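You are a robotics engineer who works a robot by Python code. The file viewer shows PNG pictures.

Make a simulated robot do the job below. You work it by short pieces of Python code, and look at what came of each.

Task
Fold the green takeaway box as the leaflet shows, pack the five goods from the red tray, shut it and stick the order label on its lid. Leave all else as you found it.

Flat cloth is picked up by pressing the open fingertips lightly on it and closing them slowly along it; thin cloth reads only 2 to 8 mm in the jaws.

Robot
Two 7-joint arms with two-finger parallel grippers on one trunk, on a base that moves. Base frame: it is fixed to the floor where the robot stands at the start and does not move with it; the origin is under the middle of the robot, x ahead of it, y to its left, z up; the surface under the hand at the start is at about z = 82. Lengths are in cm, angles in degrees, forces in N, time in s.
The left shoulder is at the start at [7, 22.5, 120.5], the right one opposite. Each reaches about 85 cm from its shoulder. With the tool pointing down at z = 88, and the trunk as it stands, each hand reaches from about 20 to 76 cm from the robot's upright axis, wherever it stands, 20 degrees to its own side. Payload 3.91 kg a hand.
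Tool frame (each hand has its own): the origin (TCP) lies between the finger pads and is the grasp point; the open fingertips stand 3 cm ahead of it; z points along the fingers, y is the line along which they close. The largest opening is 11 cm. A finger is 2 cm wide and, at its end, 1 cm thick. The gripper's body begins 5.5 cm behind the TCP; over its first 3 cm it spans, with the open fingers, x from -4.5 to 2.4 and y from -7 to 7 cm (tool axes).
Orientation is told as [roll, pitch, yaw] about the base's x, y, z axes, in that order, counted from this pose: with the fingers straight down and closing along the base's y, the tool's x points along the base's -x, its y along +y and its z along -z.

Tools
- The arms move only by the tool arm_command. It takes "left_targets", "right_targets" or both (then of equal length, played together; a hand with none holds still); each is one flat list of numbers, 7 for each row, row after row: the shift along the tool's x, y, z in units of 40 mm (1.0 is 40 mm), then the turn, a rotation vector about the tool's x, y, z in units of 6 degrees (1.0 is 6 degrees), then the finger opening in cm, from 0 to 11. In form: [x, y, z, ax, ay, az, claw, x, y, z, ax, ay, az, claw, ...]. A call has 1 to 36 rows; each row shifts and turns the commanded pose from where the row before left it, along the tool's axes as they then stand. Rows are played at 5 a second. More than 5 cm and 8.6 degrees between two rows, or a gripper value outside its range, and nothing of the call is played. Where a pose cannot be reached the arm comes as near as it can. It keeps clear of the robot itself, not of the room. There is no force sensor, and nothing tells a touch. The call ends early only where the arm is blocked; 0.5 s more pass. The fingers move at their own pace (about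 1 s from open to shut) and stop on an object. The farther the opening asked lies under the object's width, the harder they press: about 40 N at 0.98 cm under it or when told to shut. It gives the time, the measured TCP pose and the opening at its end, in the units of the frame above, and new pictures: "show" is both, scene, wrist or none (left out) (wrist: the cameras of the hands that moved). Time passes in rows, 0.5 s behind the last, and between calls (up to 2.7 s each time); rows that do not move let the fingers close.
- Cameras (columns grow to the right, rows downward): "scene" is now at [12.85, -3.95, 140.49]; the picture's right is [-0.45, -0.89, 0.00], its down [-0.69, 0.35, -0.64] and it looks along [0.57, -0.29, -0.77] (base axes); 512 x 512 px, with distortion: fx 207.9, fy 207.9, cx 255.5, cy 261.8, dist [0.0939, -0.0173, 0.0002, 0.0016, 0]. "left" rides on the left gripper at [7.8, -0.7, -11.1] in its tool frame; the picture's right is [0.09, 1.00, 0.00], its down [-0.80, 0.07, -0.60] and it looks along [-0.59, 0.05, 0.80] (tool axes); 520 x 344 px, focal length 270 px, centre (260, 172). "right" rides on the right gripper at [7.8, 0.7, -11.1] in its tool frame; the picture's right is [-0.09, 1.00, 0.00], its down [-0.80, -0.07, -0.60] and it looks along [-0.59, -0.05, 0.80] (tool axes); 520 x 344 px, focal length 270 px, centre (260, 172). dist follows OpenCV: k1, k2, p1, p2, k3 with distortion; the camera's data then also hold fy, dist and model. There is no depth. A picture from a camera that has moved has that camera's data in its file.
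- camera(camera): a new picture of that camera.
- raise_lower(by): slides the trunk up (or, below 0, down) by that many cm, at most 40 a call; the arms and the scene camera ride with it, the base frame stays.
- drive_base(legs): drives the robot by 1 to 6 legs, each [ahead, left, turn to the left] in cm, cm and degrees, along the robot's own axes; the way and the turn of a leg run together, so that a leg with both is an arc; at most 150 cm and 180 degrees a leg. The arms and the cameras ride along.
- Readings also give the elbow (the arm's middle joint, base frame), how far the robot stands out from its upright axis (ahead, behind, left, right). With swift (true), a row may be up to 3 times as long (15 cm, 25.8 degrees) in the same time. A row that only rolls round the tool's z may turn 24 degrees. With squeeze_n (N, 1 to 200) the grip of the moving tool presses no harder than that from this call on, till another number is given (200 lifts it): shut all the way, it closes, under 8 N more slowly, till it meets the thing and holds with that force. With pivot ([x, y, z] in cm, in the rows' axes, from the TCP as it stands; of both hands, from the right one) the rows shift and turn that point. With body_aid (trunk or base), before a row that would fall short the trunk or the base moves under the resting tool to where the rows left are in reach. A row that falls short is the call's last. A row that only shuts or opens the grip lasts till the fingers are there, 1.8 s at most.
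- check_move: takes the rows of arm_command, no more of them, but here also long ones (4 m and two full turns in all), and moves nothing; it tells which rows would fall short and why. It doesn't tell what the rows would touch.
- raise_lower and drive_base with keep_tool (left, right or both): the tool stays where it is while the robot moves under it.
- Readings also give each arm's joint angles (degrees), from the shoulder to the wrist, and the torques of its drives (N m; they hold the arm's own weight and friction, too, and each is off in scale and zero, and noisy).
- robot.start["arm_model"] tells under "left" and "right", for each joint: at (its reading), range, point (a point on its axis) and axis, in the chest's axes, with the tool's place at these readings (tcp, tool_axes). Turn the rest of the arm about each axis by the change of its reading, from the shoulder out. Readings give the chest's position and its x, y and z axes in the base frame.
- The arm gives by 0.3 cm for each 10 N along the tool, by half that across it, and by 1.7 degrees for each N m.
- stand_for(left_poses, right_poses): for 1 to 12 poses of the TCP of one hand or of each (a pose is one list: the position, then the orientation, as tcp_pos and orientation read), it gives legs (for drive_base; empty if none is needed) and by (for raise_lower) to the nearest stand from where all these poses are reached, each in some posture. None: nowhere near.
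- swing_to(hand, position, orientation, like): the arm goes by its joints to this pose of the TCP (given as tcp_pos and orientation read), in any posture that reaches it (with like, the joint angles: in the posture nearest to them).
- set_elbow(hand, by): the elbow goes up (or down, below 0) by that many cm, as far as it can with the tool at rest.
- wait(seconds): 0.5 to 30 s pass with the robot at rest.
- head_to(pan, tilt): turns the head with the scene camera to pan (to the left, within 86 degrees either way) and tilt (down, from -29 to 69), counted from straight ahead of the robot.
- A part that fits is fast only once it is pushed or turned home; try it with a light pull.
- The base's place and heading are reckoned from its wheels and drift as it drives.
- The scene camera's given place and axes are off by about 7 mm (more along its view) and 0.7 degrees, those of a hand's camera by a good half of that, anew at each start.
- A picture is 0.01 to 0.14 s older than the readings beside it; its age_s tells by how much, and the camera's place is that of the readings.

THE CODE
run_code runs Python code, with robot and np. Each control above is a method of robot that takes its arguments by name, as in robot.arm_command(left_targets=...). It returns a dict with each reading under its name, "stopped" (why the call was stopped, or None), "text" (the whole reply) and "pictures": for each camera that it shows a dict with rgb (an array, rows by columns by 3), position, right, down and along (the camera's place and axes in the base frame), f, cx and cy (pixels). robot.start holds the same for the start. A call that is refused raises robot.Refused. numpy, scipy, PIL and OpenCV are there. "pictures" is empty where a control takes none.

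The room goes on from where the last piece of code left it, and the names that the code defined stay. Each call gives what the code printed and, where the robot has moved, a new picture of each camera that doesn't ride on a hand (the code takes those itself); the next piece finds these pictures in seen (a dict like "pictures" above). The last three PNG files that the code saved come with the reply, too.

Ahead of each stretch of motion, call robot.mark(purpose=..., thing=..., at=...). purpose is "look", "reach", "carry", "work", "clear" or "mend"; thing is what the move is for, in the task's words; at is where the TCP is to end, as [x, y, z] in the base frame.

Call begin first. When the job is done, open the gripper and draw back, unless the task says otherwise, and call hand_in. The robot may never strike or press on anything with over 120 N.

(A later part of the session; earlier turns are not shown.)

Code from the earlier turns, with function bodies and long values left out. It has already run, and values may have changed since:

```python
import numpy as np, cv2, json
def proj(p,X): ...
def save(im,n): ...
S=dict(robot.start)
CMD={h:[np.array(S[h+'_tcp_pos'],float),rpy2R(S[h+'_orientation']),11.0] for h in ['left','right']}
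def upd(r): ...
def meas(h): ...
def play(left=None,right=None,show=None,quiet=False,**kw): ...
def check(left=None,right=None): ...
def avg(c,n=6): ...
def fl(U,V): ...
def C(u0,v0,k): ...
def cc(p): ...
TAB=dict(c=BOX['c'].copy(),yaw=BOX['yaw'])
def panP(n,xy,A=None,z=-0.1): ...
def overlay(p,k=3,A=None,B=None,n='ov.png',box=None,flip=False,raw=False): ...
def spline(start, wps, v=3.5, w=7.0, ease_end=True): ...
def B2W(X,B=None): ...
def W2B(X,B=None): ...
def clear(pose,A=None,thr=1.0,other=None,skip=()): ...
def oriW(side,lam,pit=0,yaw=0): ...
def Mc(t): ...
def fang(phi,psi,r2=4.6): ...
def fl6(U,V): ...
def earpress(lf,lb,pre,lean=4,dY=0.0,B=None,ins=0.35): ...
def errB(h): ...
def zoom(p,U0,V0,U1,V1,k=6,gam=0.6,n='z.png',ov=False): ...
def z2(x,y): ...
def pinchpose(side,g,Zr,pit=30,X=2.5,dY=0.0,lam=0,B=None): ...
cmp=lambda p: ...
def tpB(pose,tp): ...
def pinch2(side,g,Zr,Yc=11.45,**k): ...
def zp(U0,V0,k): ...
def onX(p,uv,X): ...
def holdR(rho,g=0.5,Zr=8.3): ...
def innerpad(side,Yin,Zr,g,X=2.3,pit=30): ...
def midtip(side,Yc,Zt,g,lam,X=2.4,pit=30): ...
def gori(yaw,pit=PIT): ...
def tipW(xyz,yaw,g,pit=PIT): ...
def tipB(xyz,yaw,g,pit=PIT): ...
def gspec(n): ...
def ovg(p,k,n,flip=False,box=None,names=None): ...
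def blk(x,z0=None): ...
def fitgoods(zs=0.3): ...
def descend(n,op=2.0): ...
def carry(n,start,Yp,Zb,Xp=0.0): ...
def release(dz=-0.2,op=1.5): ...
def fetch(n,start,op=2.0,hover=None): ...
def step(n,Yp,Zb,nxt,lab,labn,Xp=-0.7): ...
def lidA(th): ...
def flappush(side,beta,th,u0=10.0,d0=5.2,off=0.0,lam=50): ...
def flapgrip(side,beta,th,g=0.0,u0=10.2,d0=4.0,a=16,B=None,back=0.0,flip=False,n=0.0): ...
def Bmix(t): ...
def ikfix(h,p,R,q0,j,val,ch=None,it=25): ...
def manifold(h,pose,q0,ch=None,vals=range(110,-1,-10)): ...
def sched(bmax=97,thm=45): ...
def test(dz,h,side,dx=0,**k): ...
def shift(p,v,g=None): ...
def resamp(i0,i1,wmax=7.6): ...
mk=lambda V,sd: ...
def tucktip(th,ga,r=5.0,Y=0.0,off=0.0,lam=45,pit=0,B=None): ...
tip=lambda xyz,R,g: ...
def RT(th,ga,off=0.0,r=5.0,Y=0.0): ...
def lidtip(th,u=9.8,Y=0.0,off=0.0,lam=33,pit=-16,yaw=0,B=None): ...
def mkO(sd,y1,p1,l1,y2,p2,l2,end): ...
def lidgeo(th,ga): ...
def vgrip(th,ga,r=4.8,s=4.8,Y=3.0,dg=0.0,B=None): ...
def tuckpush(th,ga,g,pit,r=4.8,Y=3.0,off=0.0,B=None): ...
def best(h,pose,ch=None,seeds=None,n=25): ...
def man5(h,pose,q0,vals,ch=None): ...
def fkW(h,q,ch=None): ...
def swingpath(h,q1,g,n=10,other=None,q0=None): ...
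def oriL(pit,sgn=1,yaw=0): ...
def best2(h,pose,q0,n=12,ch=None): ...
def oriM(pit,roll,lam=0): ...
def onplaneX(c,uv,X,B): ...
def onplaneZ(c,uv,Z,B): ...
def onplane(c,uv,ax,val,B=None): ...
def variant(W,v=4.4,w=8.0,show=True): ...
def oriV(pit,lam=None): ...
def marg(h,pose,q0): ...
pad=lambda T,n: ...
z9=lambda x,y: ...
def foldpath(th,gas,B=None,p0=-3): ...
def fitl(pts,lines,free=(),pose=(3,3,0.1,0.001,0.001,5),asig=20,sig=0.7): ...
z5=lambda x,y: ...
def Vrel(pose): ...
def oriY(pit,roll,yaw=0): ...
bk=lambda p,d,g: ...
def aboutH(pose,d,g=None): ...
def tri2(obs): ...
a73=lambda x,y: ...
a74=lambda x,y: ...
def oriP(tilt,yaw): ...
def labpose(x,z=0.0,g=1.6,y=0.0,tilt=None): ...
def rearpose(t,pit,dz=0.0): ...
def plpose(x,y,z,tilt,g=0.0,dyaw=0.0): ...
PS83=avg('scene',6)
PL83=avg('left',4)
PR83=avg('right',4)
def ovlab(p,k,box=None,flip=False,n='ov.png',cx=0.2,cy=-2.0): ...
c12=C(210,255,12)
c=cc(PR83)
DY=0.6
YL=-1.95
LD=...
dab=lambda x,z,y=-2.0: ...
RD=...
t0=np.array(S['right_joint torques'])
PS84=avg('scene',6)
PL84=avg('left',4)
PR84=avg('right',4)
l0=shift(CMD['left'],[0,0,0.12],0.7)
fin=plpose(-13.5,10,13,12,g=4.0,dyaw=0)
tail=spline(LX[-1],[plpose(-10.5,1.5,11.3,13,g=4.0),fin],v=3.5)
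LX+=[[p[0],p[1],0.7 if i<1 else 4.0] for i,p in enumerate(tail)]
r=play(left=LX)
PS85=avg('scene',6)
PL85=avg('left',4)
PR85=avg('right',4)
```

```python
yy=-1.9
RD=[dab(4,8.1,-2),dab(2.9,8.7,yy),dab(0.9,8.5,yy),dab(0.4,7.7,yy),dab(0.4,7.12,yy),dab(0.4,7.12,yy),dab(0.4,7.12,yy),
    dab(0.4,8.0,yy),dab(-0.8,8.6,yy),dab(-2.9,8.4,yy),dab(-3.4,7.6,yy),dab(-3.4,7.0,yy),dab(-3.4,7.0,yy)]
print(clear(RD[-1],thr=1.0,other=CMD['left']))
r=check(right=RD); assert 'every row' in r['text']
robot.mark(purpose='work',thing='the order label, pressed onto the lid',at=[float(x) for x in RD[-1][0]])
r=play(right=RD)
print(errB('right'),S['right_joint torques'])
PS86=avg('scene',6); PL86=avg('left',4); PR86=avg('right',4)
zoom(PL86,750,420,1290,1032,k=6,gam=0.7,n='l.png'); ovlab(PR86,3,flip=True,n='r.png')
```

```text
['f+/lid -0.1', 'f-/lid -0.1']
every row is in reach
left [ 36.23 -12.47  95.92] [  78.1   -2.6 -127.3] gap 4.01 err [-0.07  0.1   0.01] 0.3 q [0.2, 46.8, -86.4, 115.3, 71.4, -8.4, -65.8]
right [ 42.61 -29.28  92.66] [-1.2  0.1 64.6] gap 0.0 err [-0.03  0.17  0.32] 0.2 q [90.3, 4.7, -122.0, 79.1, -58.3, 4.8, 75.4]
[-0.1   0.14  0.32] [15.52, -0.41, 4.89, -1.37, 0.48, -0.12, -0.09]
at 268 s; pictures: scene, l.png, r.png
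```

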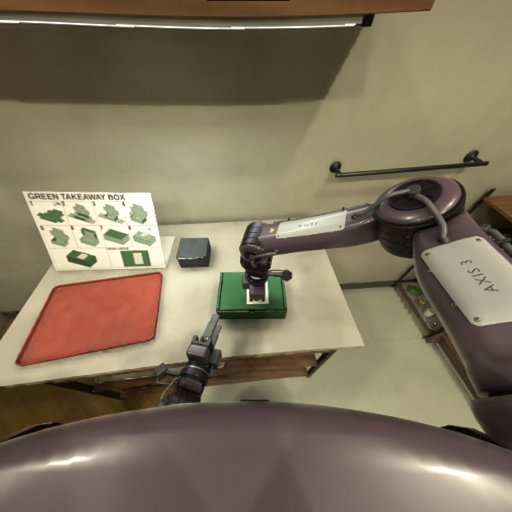

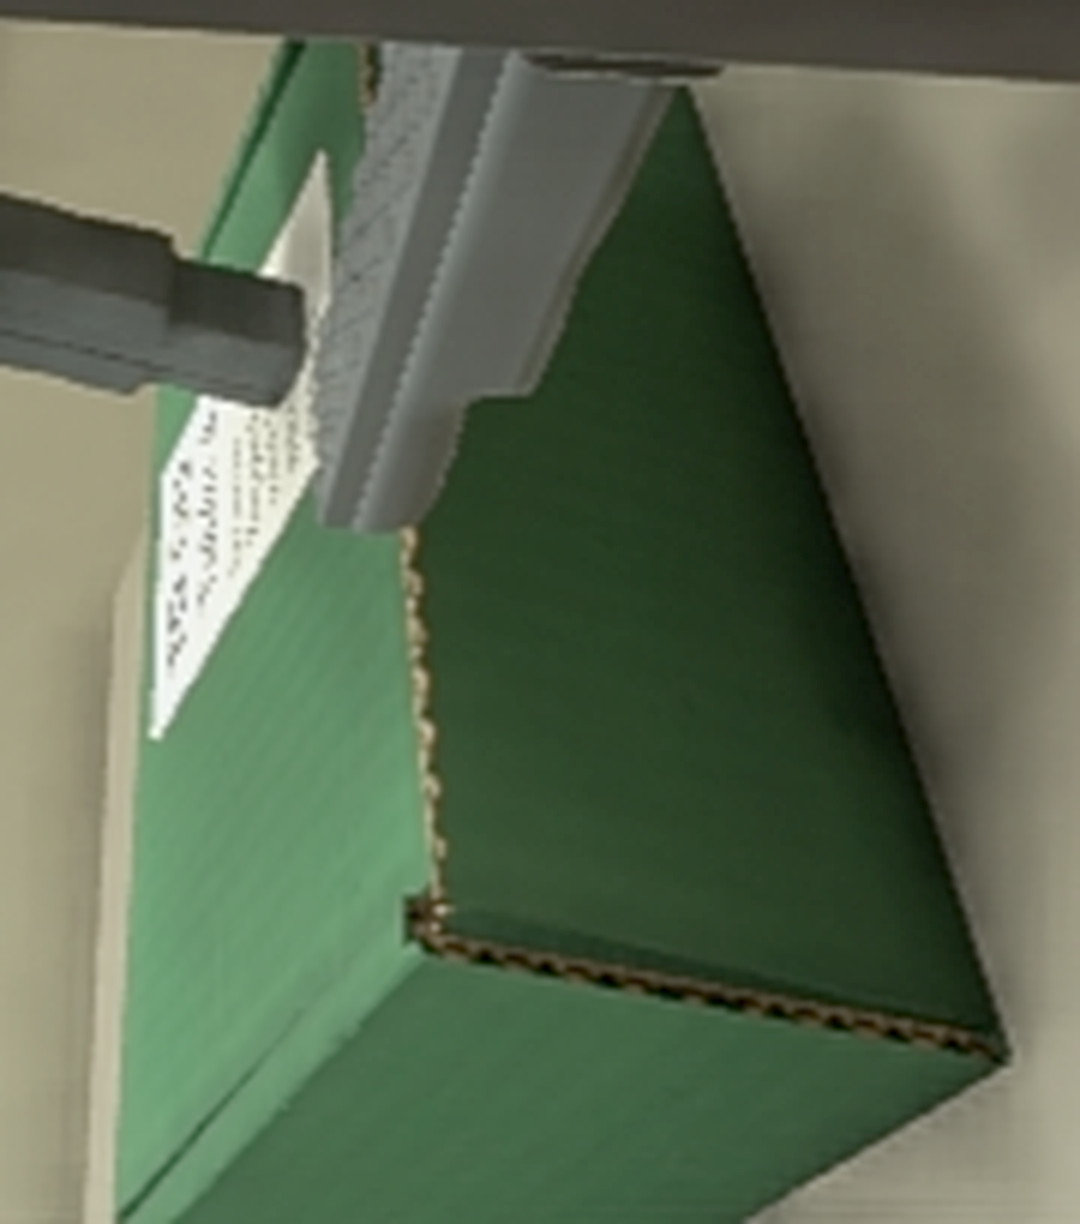

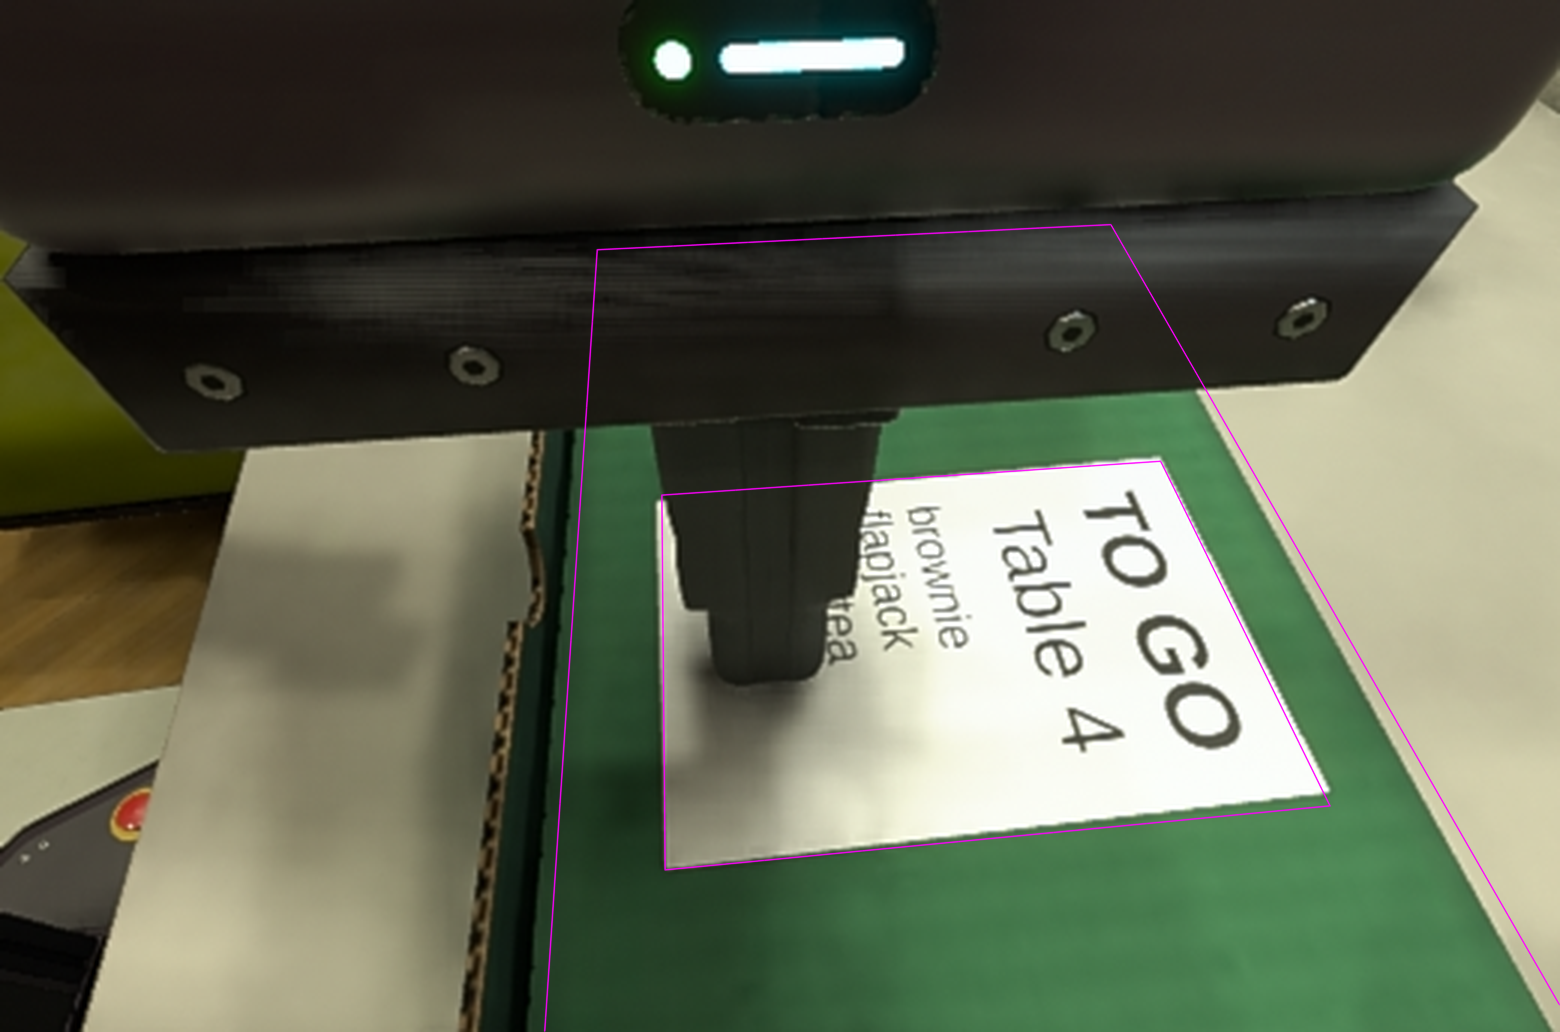

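```python
up=dab(-3.4,8.4,yy)
RD=[up]+[[p[0],p[1],5.0] for p in spline(up,[tip([-3.4,-4,12.5],oriV(1),5),tip([-3,-17,19],oriV(1),5)],v=4.0)]
r=check(right=RD); assert 'every row' in r['text']
robot.mark(purpose='clear',thing='the shut and labelled box',at=[float(x) for x in RD[-1][0]])
r=play(right=RD)
PS87=avg('scene',8); PL87=avg('left',6); PR87=avg('right',6)
ovlab(PS87,12,(210,255,295,326),n='s.png'); zoom(PL87,750,420,1290,1032,k=6,gam=0.7,n='l.png'); zoom(PR87,480,390,1140,900,k=7,gam=0.8,n='r.png')
```

```text
every row is in reach
left [ 36.25 -12.51  95.98] [  78.    -2.6 -127.3] gap 4.01 err [-0.05  0.06  0.07] 0.3 q [0.2, 46.8, -86.4, 115.3, 71.5, -8.4, -65.8]
right [ 36.47 -43.24 104.46] [-1.1  0.2 64.6] gap 5.01 err [-0.06  0.03  0.12] 0.2 q [108.4, 33.1, -121.8, 101.5, -65.6, 9.6, 65.8]
at 270 s; pictures: scene, s.png, l.png, r.png
```

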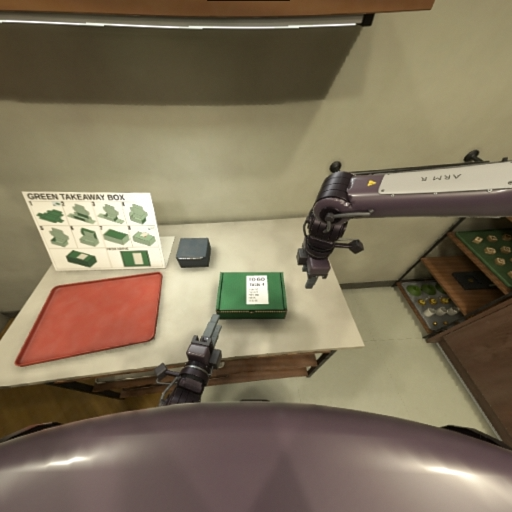

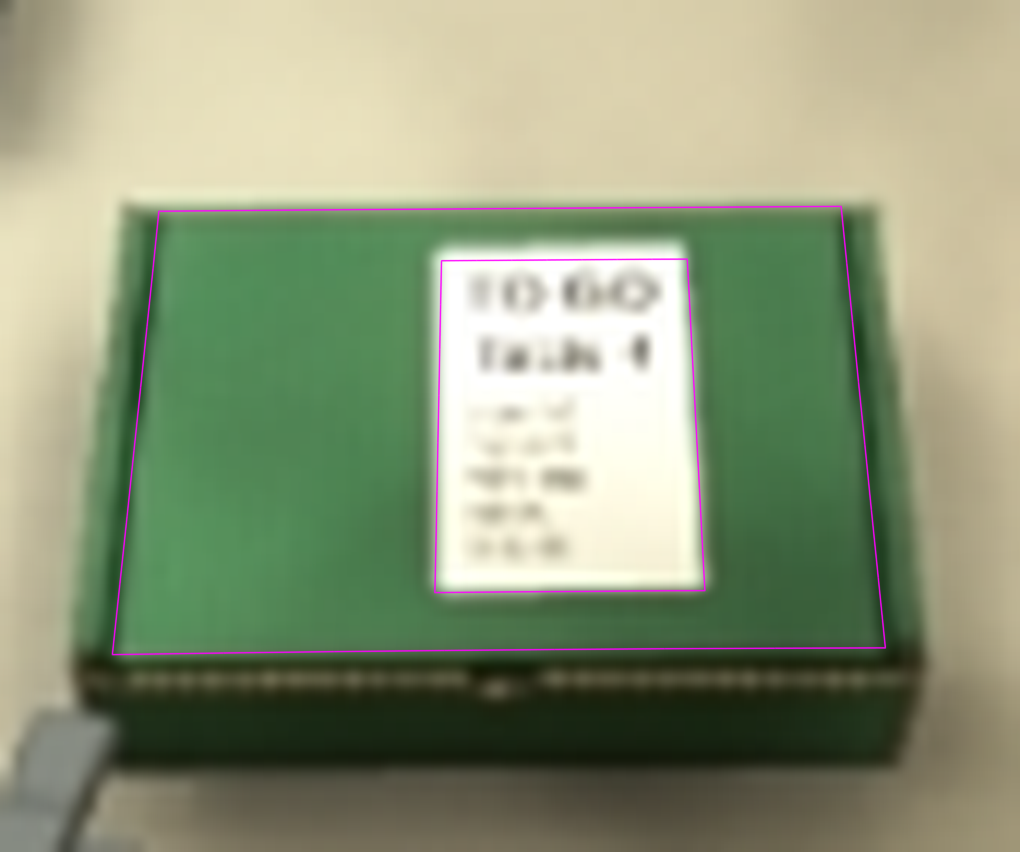

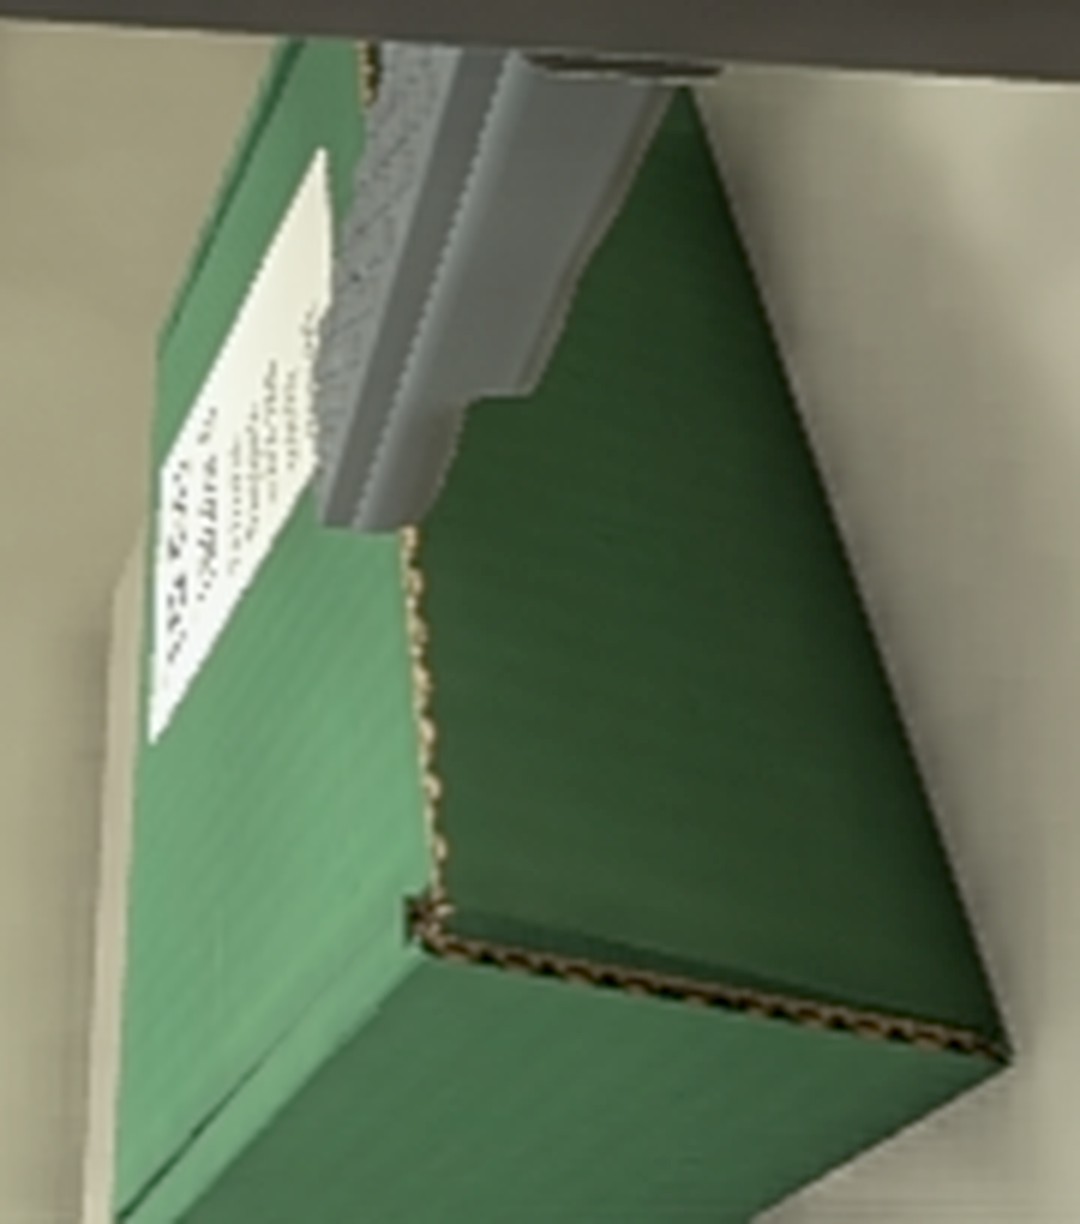

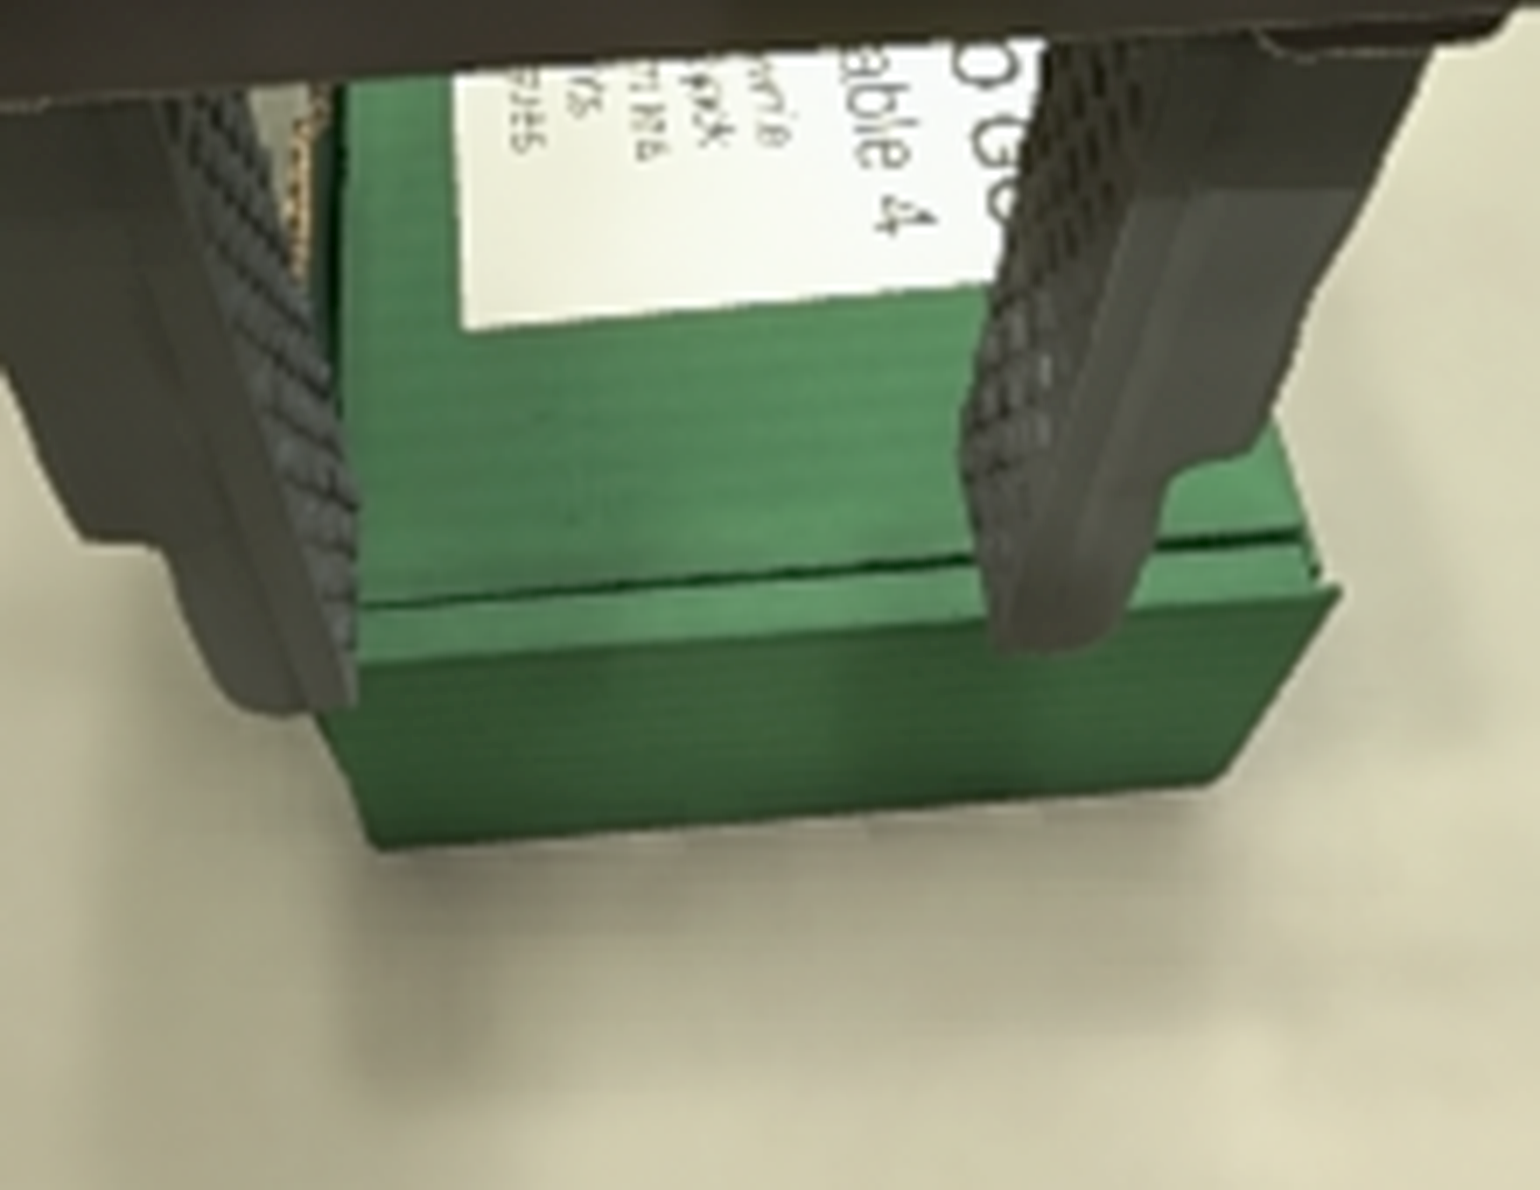

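```python
r=upd(robot.wait(seconds=4))
PS88=avg('scene',8); PL88=avg('left',6); PR88=avg('right',6)
for a,b in((PL87,PL88),(PR87,PR88),(PS87,PS88)):
    ga=cv2.cvtColor(a['rgb'],cv2.COLOR_RGB2GRAY); gb=cv2.cvtColor(b['rgb'],cv2.COLOR_RGB2GRAY); dd=cv2.GaussianBlur(np.abs(ga.astype(float)-gb*ga.mean()/gb.mean()),(5,5),0); print(a['cam'],'max diff',dd.max().round(1),'px>20',(dd>20).sum())
print('clearance left',clear(CMD['left'],thr=7),'right',clear(CMD['right'],thr=7))
p0=dict(robot.start['pictures']['scene']); p0['cam']='scene'
def ortho(p,z,X=(-25,50),Y=(-36,90),k=6):
    xs=np.arange(X[1],X[0],-1/k); ys=np.arange(Y[1],Y[0],-1/k); G=np.stack(np.meshgrid(xs,ys,indexing='ij'),-1).reshape(-1,2)
    uv=proj(cc(p),B2W(np.c_[G,np.full(len(G),z)],TAB)).reshape(len(xs),len(ys),2).astype(np.float32)
    return cv2.remap(p['rgb'],uv[...,0],uv[...,1],cv2.INTER_CUBIC)
save(np.vstack([ortho(p0,0.5,k=8),ortho(PS88,0.5,k=8)]),'o.png')
c=cc(PS88); c12=C(210,255,12)
q=np.array([onplane(c,c12(*u),2,z) for u,z in(((438,250),7.65),((685,246),7.65),((705,592),7.4),((436,594),7.4))]); print('label corners',np.round(q,1),'centre',q.mean(0).round(2))
zoom(PL88,750,420,1290,1032,k=5,gam=0.7,n='l.png')
```

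```text
left max diff 19.2 px>20 0
right max diff 15.8 px>20 0
scene max diff 52.3 px>20 30
clearance left ['f-/fw 6.3', 'f-/eFL 6.4', 'f-/oL 6.6', 'f-/sL 6.9', 'f-/iL 6.9'] right []
label corners [[ 6.2  1.9  7.7]
 [ 6.3 -5.8  7.7]
 [-5.4 -5.9  7.4]
 [-5.4  1.8  7.4]] centre [ 0.4  -1.99  7.53]
at 274 s; pictures: scene, o.png, l.png
```

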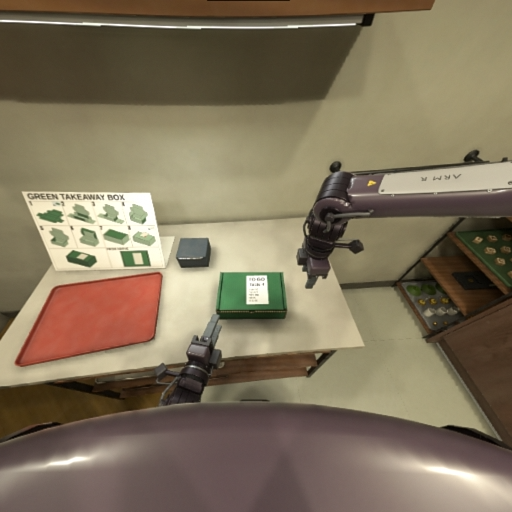

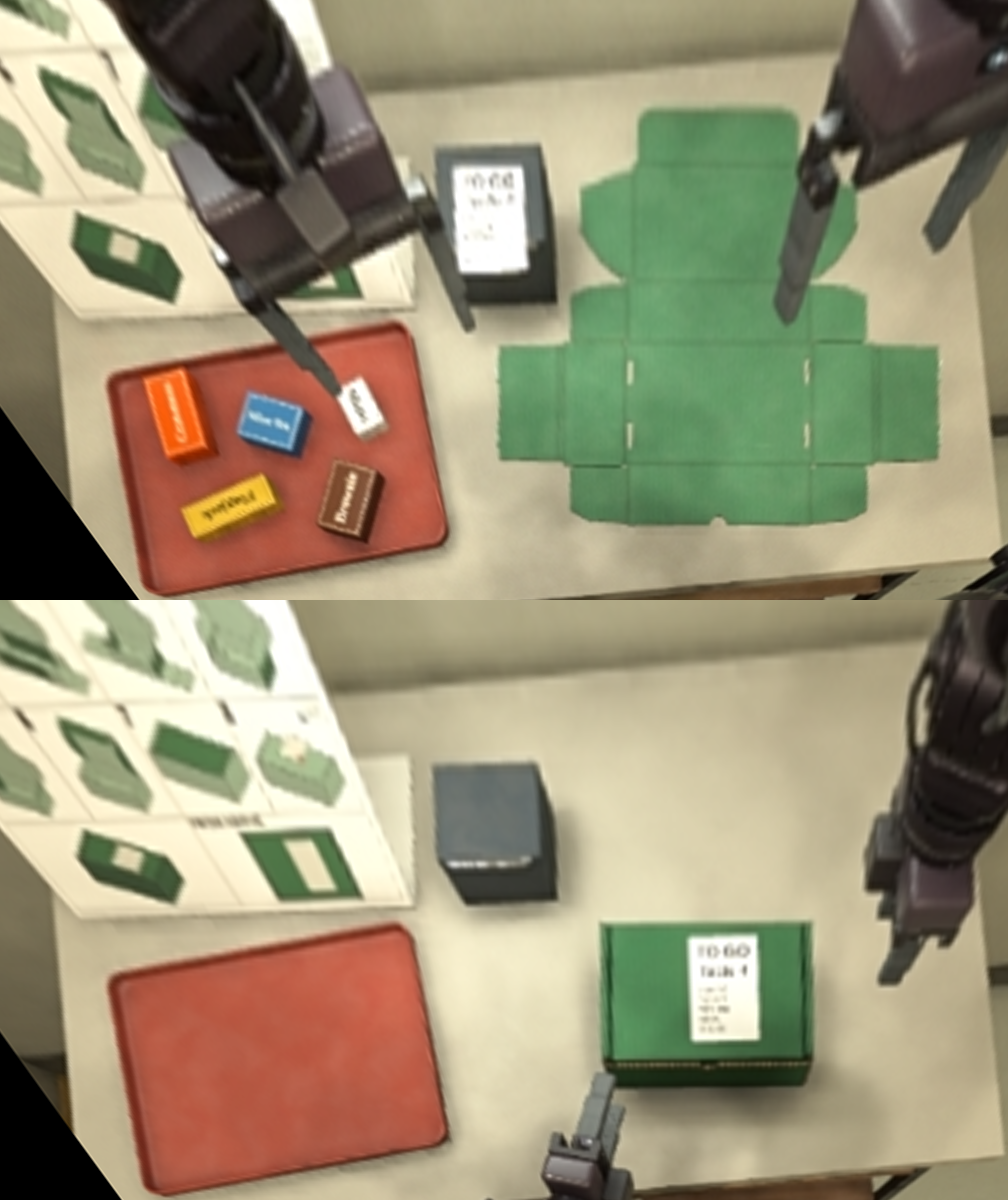

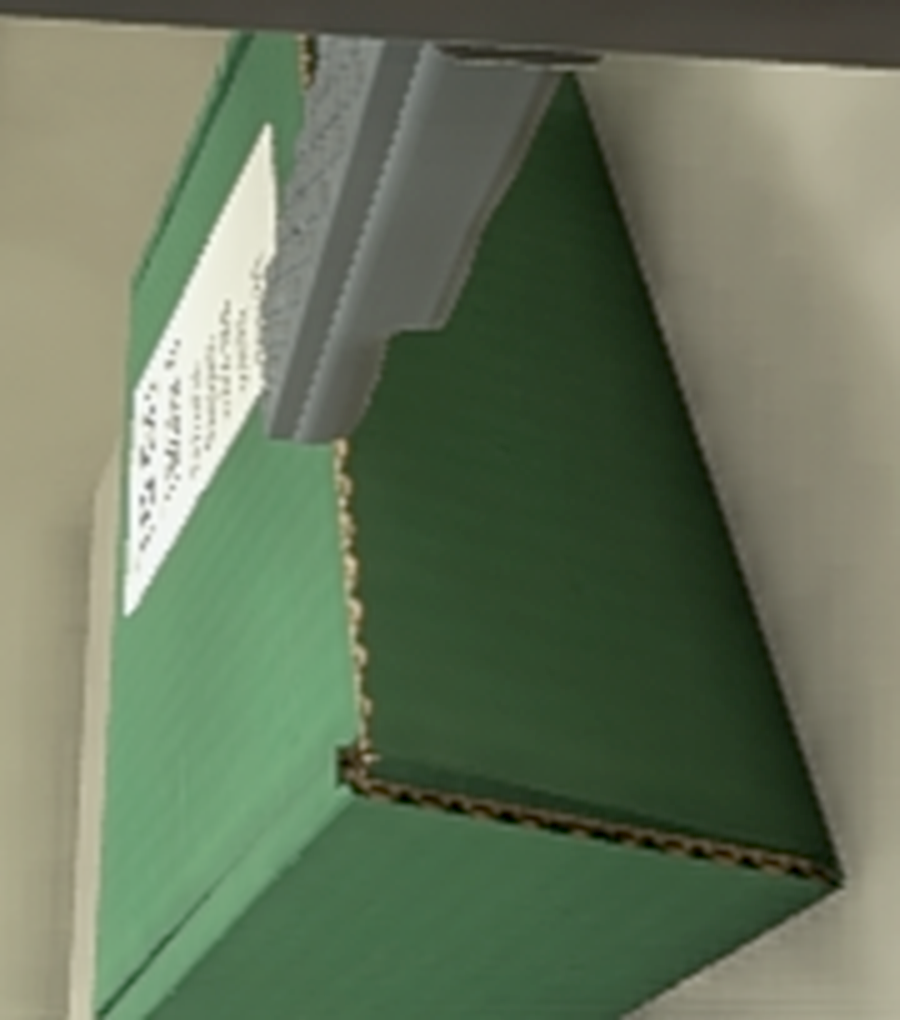

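Request:
hand_in()

```text
Handed in.
```

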